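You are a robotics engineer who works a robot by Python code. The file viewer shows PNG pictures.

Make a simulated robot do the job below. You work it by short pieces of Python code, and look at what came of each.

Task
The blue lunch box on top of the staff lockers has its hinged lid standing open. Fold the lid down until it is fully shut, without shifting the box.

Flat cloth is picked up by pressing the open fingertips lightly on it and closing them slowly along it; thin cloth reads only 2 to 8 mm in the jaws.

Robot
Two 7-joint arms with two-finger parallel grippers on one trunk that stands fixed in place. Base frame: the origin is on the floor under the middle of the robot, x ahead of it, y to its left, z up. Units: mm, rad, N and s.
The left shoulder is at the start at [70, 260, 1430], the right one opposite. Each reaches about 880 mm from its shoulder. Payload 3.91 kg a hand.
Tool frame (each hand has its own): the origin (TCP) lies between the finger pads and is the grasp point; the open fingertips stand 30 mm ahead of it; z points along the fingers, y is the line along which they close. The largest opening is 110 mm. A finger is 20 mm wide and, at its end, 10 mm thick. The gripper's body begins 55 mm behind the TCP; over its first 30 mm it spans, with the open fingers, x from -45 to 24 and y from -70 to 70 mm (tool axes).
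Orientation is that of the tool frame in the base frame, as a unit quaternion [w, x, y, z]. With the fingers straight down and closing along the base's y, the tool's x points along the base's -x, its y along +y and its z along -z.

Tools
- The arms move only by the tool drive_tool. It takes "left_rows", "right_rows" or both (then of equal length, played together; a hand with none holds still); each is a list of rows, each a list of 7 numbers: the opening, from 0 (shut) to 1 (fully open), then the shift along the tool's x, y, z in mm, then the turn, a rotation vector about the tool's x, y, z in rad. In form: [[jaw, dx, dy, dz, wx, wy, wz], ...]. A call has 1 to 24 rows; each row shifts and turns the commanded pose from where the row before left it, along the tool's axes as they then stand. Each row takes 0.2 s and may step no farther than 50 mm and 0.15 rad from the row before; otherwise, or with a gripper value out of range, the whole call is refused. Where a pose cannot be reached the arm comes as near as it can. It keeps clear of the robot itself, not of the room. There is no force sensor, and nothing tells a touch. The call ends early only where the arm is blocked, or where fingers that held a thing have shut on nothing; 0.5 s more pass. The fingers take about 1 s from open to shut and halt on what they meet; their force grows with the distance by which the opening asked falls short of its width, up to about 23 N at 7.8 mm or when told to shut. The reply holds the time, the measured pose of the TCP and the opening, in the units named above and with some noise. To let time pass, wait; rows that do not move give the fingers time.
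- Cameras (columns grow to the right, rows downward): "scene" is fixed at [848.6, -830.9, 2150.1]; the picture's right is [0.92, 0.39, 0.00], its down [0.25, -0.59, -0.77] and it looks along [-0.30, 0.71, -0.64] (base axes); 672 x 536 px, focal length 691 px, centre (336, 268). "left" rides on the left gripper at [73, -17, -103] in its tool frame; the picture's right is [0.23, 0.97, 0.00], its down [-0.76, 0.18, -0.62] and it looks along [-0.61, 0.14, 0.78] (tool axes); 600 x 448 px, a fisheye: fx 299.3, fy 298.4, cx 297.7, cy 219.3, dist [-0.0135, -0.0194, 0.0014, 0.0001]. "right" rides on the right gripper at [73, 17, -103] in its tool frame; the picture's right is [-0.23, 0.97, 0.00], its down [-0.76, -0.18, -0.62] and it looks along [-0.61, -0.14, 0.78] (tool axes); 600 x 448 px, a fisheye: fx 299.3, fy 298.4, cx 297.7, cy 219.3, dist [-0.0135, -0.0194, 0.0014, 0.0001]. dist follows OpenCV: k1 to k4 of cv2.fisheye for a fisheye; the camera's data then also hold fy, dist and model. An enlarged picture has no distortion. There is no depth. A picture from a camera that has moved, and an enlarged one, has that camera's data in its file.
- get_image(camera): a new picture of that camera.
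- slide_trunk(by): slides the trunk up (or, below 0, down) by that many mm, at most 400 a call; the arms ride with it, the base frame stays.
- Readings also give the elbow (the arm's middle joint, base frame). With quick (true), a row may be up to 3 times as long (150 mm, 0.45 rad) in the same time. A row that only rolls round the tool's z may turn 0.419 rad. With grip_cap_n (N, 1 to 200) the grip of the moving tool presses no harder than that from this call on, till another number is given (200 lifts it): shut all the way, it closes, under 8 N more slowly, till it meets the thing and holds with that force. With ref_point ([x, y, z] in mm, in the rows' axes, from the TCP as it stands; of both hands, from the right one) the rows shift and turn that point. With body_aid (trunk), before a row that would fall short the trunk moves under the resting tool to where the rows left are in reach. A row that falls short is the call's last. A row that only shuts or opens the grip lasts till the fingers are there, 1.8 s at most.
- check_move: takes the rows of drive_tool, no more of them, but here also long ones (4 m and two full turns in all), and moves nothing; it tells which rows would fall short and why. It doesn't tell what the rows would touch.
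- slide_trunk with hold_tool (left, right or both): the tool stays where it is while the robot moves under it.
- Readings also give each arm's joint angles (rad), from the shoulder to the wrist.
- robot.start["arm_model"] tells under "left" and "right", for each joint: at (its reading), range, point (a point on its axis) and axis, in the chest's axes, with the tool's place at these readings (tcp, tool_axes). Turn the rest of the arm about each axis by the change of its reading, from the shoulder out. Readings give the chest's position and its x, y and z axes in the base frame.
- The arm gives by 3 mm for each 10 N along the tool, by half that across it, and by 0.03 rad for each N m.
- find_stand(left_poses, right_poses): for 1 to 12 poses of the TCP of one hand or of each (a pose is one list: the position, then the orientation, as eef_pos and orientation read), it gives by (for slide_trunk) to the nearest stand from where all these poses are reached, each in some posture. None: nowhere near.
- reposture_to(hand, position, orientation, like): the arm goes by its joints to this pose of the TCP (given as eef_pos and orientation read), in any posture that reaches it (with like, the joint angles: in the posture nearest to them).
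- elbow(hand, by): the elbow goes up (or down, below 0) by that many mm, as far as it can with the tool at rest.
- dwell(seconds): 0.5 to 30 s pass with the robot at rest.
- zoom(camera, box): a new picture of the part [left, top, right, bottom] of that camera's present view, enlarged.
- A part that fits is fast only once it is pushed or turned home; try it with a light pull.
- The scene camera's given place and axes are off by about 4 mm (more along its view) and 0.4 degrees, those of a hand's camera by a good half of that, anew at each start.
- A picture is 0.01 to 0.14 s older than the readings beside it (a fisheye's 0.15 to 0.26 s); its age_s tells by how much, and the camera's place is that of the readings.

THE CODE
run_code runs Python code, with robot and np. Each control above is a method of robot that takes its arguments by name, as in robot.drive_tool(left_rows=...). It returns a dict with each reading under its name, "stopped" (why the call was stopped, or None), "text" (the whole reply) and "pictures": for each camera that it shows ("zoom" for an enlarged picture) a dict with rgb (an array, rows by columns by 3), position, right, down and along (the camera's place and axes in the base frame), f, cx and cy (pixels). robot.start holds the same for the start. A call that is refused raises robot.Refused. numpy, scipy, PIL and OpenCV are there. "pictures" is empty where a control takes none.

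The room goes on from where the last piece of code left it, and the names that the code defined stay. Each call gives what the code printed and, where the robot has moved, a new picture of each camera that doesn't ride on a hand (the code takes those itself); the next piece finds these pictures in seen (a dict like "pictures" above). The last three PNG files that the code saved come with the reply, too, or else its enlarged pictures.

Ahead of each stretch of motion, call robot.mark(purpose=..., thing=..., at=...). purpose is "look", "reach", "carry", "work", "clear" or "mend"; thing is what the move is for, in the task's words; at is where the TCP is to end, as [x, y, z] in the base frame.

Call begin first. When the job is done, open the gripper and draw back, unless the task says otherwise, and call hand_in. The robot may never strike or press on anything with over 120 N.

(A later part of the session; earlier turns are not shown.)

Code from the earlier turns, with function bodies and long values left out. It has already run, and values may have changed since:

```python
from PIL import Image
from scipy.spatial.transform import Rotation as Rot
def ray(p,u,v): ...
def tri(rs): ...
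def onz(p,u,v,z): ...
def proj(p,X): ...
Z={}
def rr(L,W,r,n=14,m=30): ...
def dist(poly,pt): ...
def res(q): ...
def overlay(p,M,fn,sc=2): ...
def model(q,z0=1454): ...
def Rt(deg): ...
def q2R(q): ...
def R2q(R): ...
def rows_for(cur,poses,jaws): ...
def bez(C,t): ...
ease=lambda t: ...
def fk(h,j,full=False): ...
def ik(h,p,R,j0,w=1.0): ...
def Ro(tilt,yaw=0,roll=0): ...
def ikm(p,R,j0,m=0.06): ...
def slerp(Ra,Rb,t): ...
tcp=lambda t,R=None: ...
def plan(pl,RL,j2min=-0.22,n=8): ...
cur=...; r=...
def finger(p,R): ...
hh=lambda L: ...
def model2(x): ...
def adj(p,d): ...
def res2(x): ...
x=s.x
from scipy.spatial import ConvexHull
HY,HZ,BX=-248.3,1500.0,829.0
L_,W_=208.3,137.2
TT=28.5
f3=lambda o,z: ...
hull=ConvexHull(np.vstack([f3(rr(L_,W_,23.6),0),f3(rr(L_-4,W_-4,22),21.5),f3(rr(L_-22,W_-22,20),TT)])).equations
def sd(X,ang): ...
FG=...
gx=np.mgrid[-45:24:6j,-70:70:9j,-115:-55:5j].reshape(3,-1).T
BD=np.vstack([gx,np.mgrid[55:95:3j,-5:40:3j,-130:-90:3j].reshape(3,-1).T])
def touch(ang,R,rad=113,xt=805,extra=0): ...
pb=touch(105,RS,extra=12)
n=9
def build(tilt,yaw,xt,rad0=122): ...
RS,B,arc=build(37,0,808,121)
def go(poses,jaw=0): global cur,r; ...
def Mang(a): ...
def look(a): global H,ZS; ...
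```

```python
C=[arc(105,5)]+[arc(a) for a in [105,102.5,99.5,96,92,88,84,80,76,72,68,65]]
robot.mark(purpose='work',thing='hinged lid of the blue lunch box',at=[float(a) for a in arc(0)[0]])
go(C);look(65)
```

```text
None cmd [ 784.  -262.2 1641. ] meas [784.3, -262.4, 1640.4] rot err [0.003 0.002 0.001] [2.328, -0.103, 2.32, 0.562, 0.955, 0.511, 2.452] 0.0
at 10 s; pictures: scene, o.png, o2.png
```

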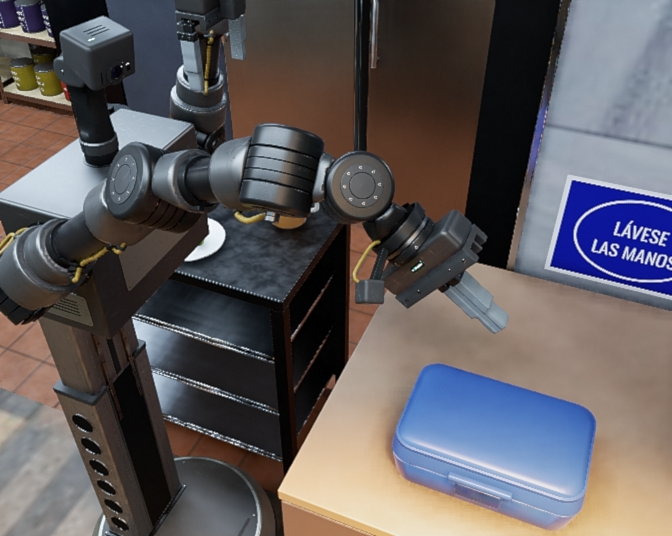

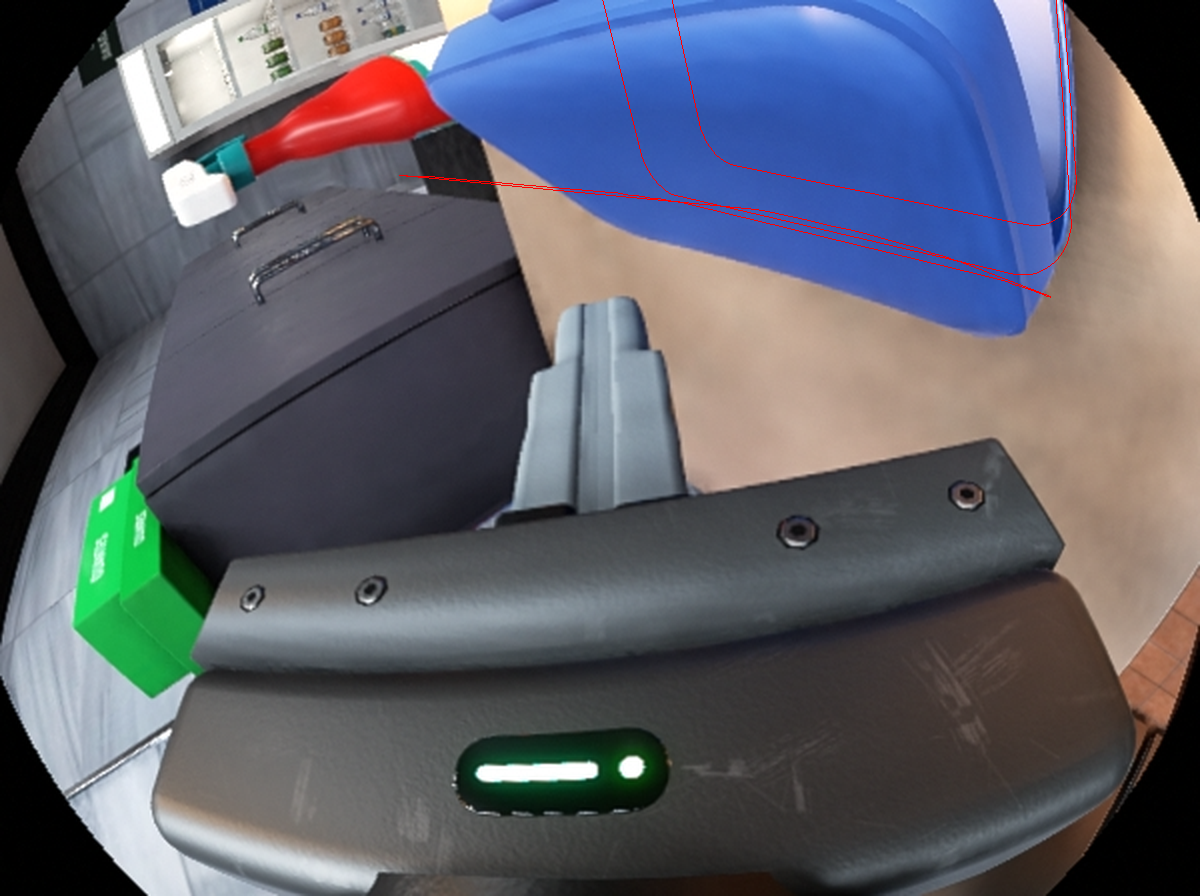

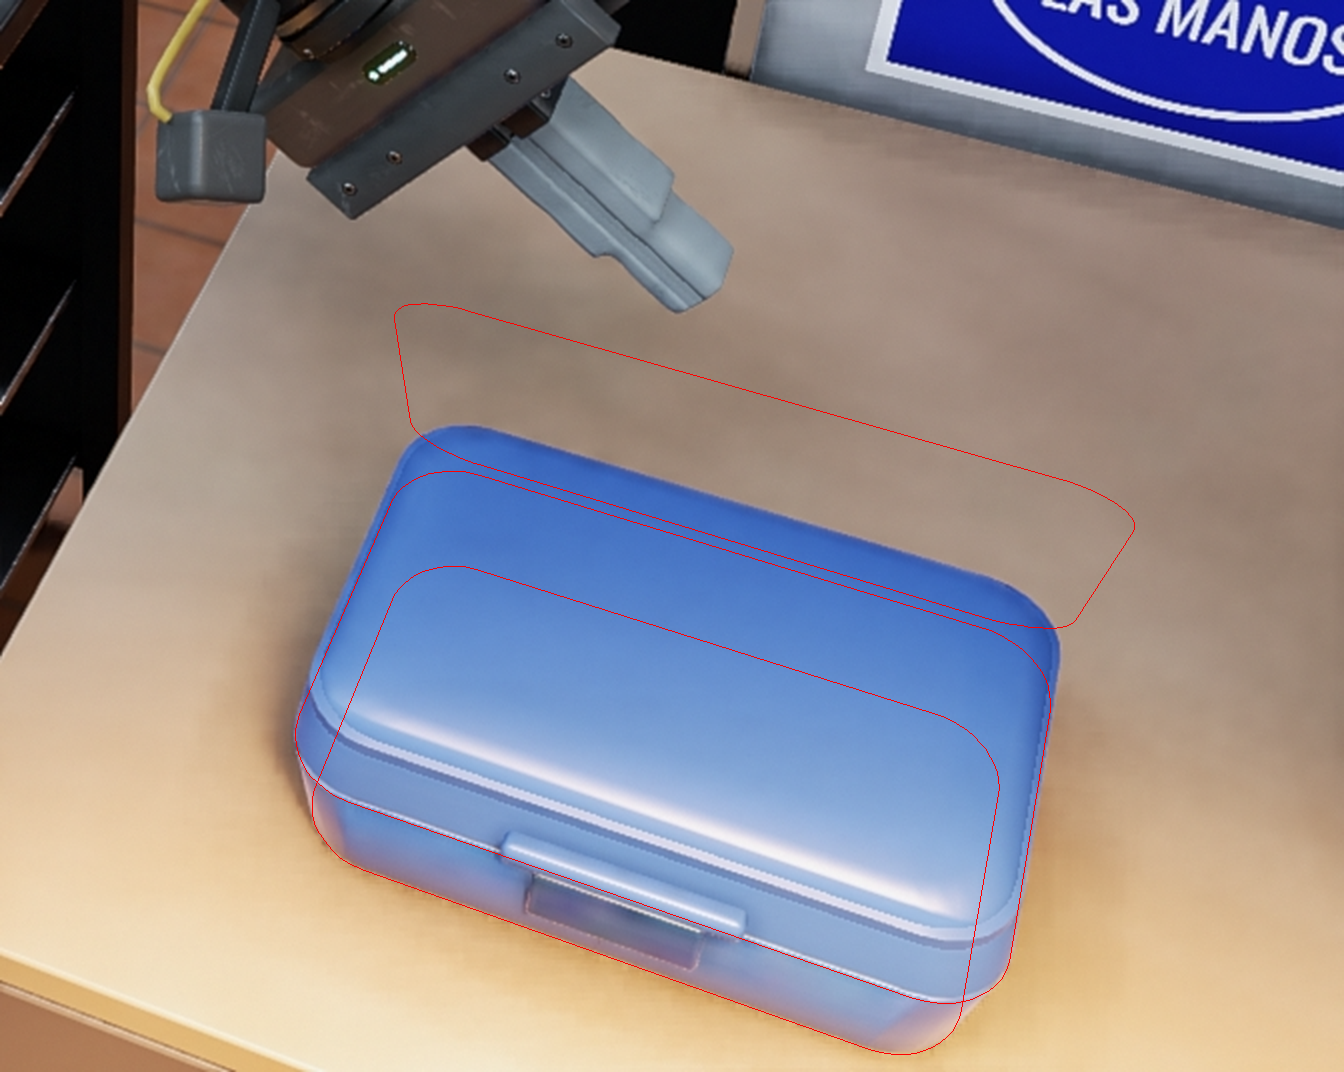

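```python
for n,c,b in [('d2','scene',[380,420,480,500]),('e2','scene',[510,456,610,536]),('h2','right',[380,0,580,180])]:
    Z[n]=robot.zoom(camera=c,box=b)['pictures']['zoom']
Image.fromarray(np.hstack([Z['d']['rgb'],Z['d2']['rgb']])).save('d2.png')
Image.fromarray(np.hstack([Z['e']['rgb'],Z['e2']['rgb']])).save('e2.png')
Image.fromarray(Z['h2']['rgb']).save('h2.png')
for n,u in [('d',300),('e',150)]:
    for k in [n,n+'2']:
        col=Z[k]['rgb'][315:365,u].astype(int);print(k,col[:,0].tolist())
for a in [0,1]:print(proj(Z['d'],Mang(a)['lrim'][41]))
```

```text
d [143, 144, 143, 143, 142, 144, 143, 142, 143, 143, 161, 199, 212, 217, 221, 227, 223, 199, 164, 139, 127, 120, 112, 108, 106, 106, 108, 108, 108, 108, 110, 112, 112, 113, 114, 114, 111, 113, 114, 115, 115, 115, 117, 119, 120, 120, 122, 123, 122, 123]
d2 [125, 123, 124, 123, 123, 123, 125, 124, 125, 126, 127, 130, 134, 158, 198, 223, 221, 194, 158, 138, 128, 119, 112, 107, 105, 107, 109, 109, 108, 108, 109, 110, 110, 111, 112, 113, 112, 113, 112, 112, 114, 115, 116, 118, 119, 118, 121, 120, 120, 120]
e [154, 154, 153, 154, 154, 154, 156, 157, 157, 157, 157, 156, 157, 157, 156, 157, 157, 157, 156, 162, 189, 202, 208, 220, 232, 240, 228, 197, 172, 160, 152, 146, 140, 140, 140, 140, 142, 141, 141, 143, 144, 146, 145, 145, 143, 143, 143, 144, 145, 146]
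e2 [137, 137, 138, 137, 137, 137, 136, 137, 137, 136, 137, 136, 137, 136, 137, 136, 137, 137, 138, 139, 132, 141, 170, 204, 226, 237, 229, 196, 171, 158, 151, 145, 140, 139, 138, 140, 141, 141, 142, 144, 145, 147, 146, 146, 144, 143, 144, 144, 145, 146]
[[186.83634353 298.11568407]]
[[187.87487214 289.18335608]]
at 10 s; pictures: d2.png, e2.png, h2.png
```

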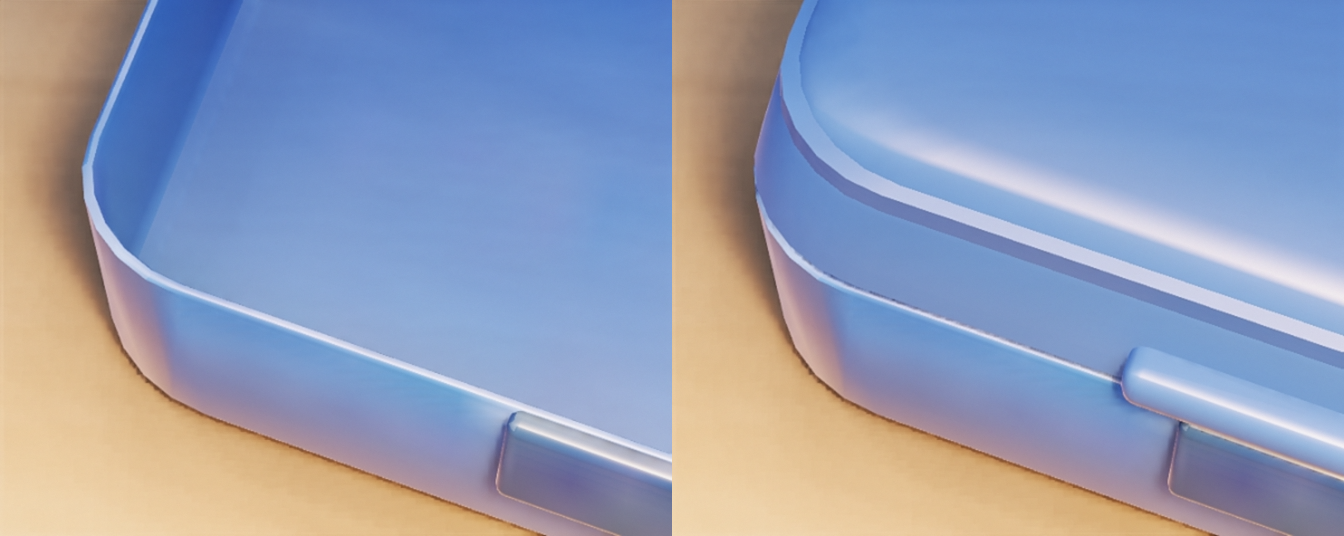

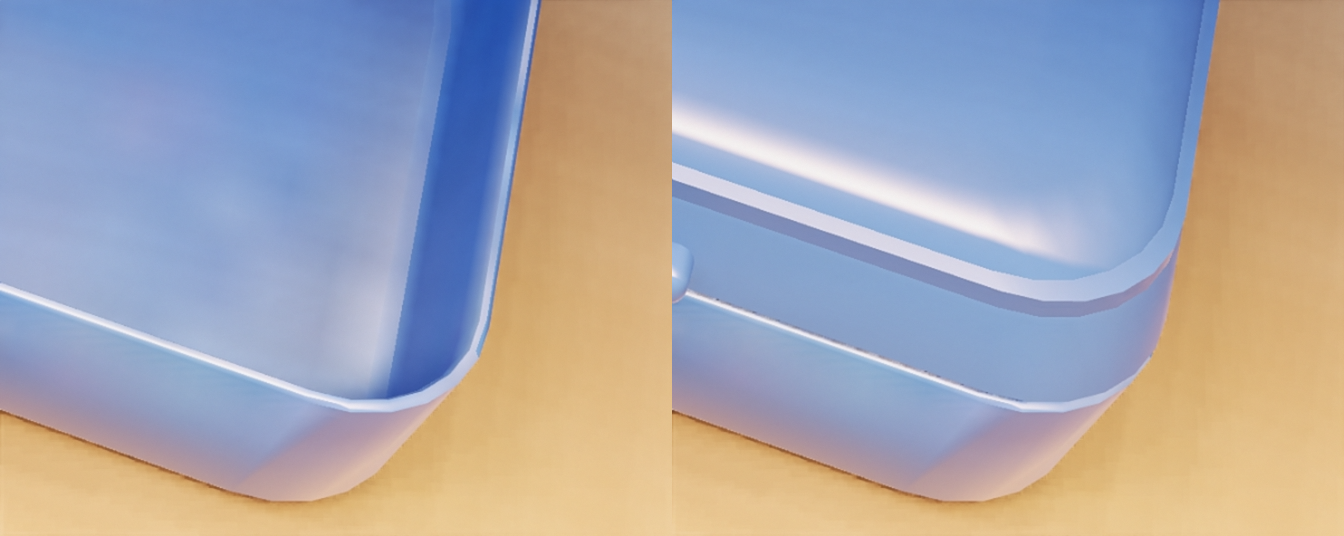

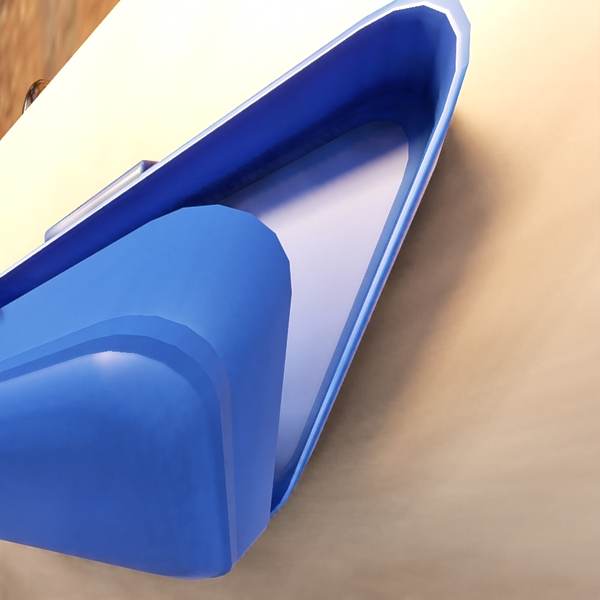

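```python
pe=np.array([655,-300,1695.]);n=8
D=[(cur[0]+(pe-cur[0])*ease(i/n),RS) for i in range(1,n+1)]
robot.mark(purpose='clear',thing='blue lunch box',at=pe.tolist())
go(D,[min(1,i/6) for i in range(1,n+1)]);look(0)
Z['h3']=robot.zoom(camera='right',box=[260,0,460,150])['pictures']['zoom']
Z['d3']=robot.zoom(camera='scene',box=[380,420,480,500])['pictures']['zoom']
Image.fromarray(Z['h3']['rgb']).resize((1100,1100),Image.LANCZOS).save('h3.png')
print(Z['d3']['rgb'][315:345,300,0].tolist())
```

```text
None cmd [ 655. -300. 1695.] meas [656.1, -303.3, 1696.0] rot err [0.001 0.003 0.002] [2.623, -0.278, 2.082, 1.154, 1.18, 0.302, 2.238] 110.0
[124, 124, 124, 124, 122, 124, 124, 124, 124, 125, 128, 128, 135, 159, 197, 222, 219, 193, 158, 137, 127, 119, 112, 105, 105, 108, 109, 109, 109, 108]
at 12 s; pictures: scene, o.png, o2.png, h3.png
```

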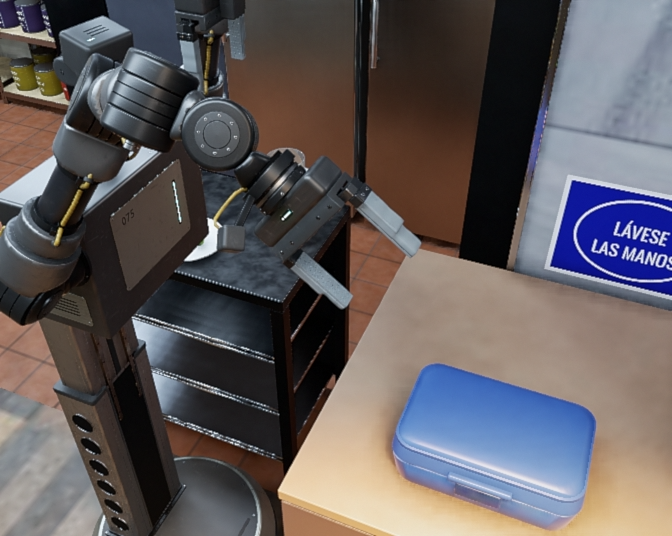

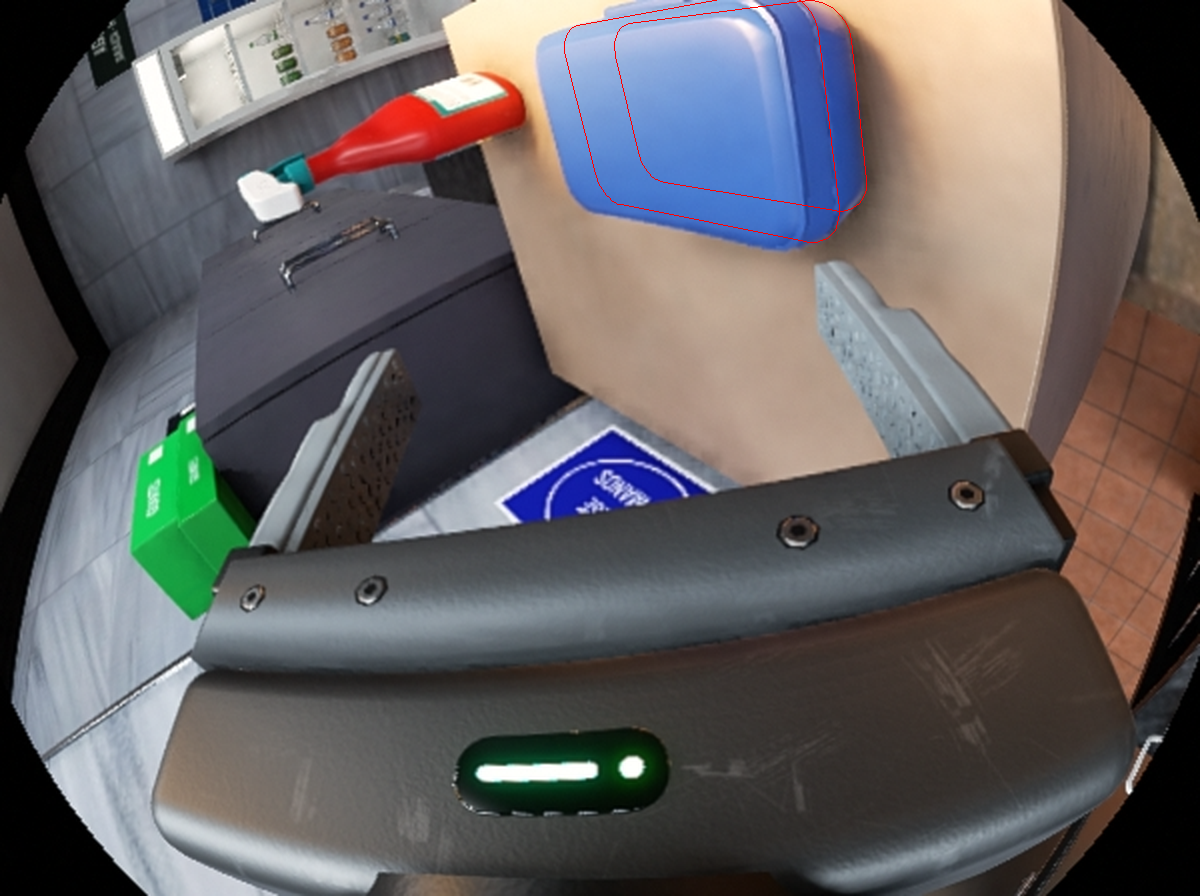

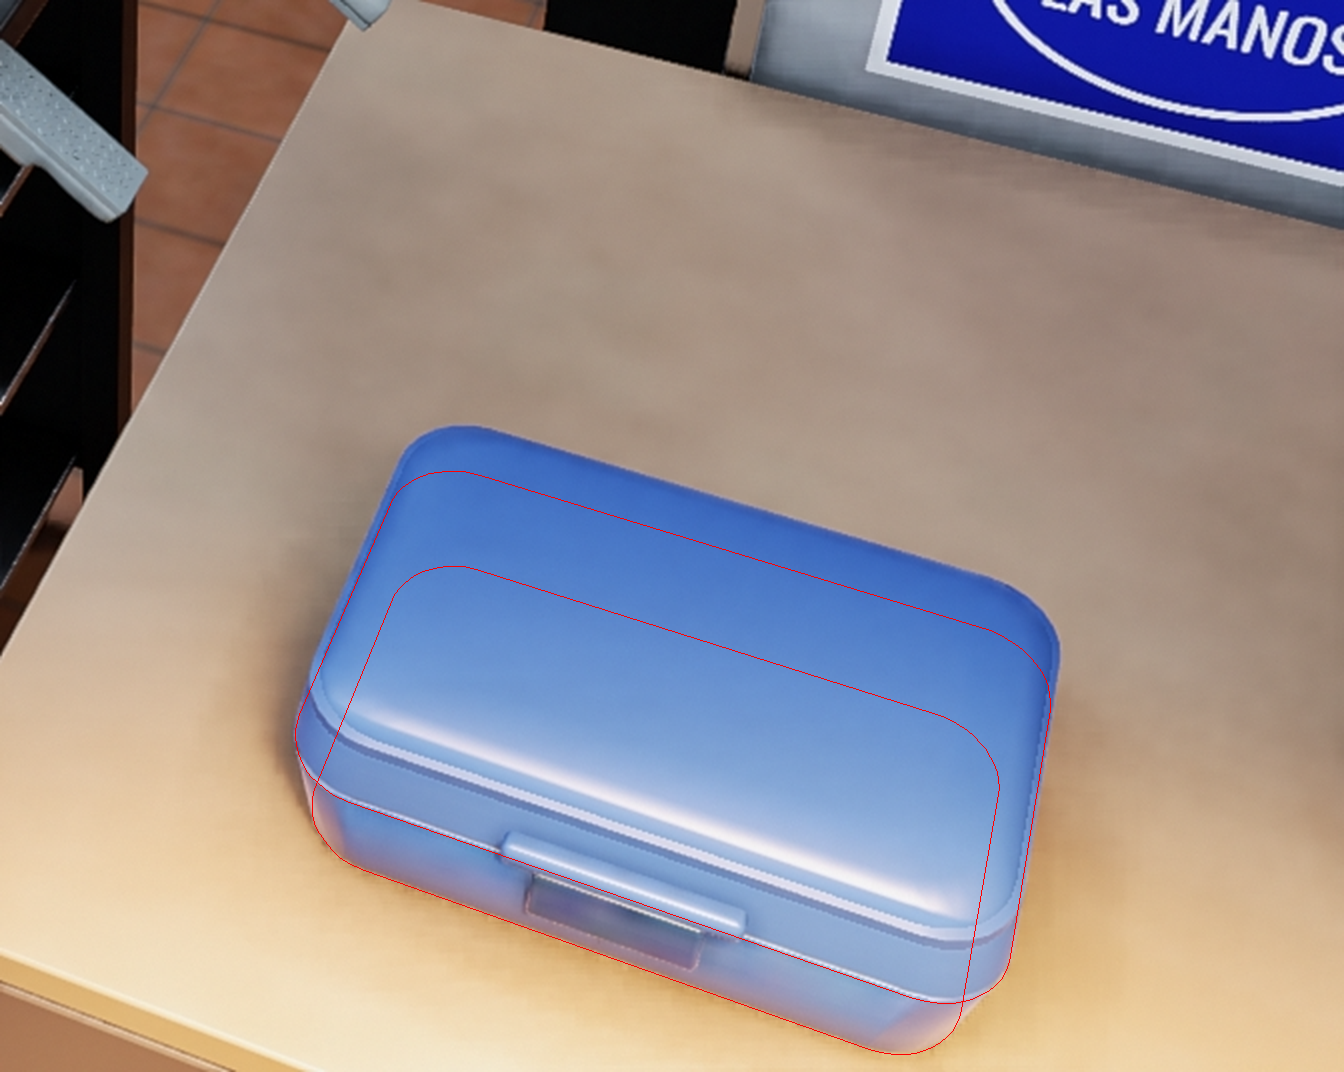

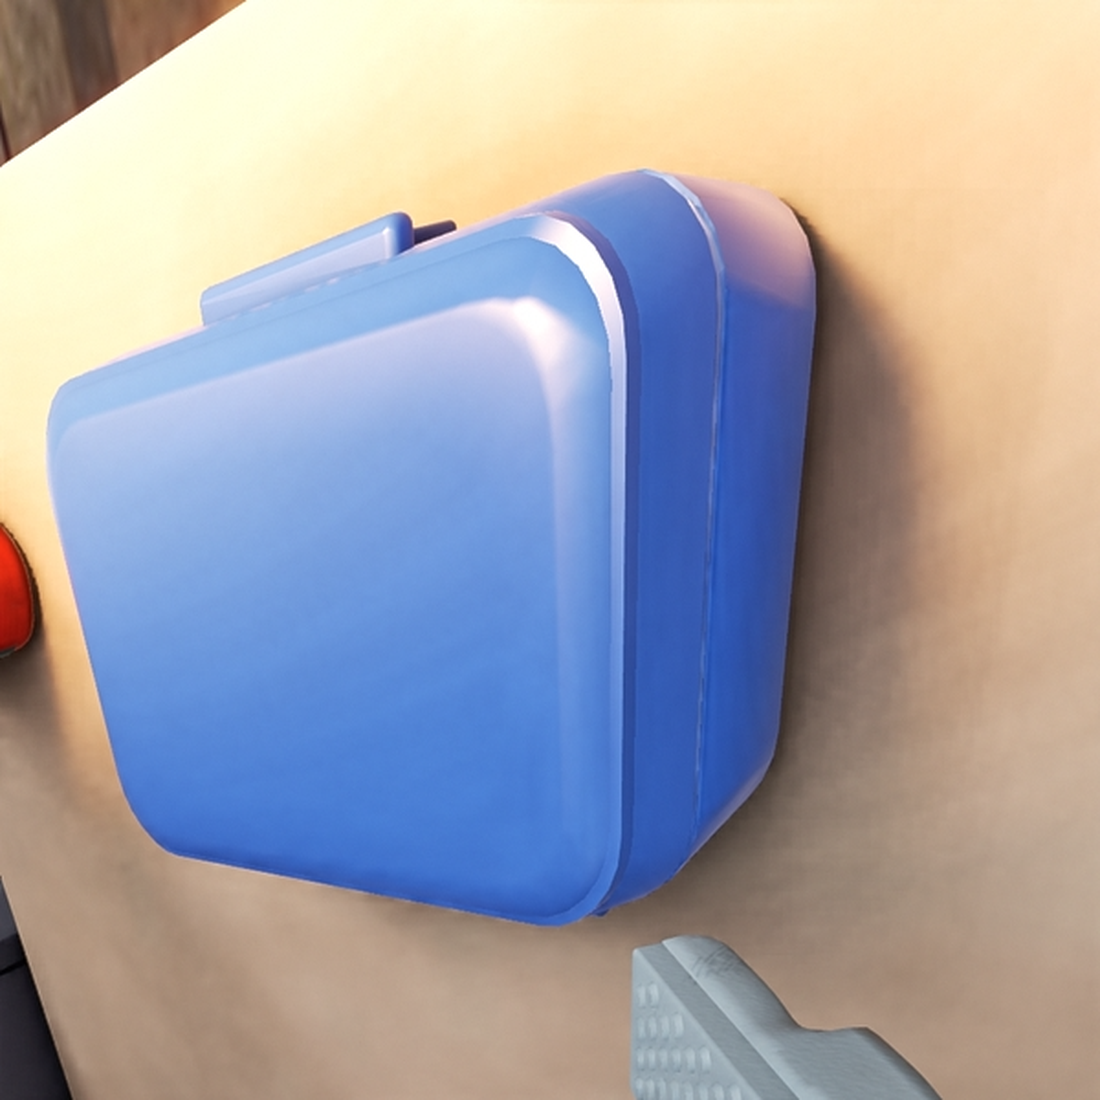

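Request:
hand_in()

```text
Handed in.
```

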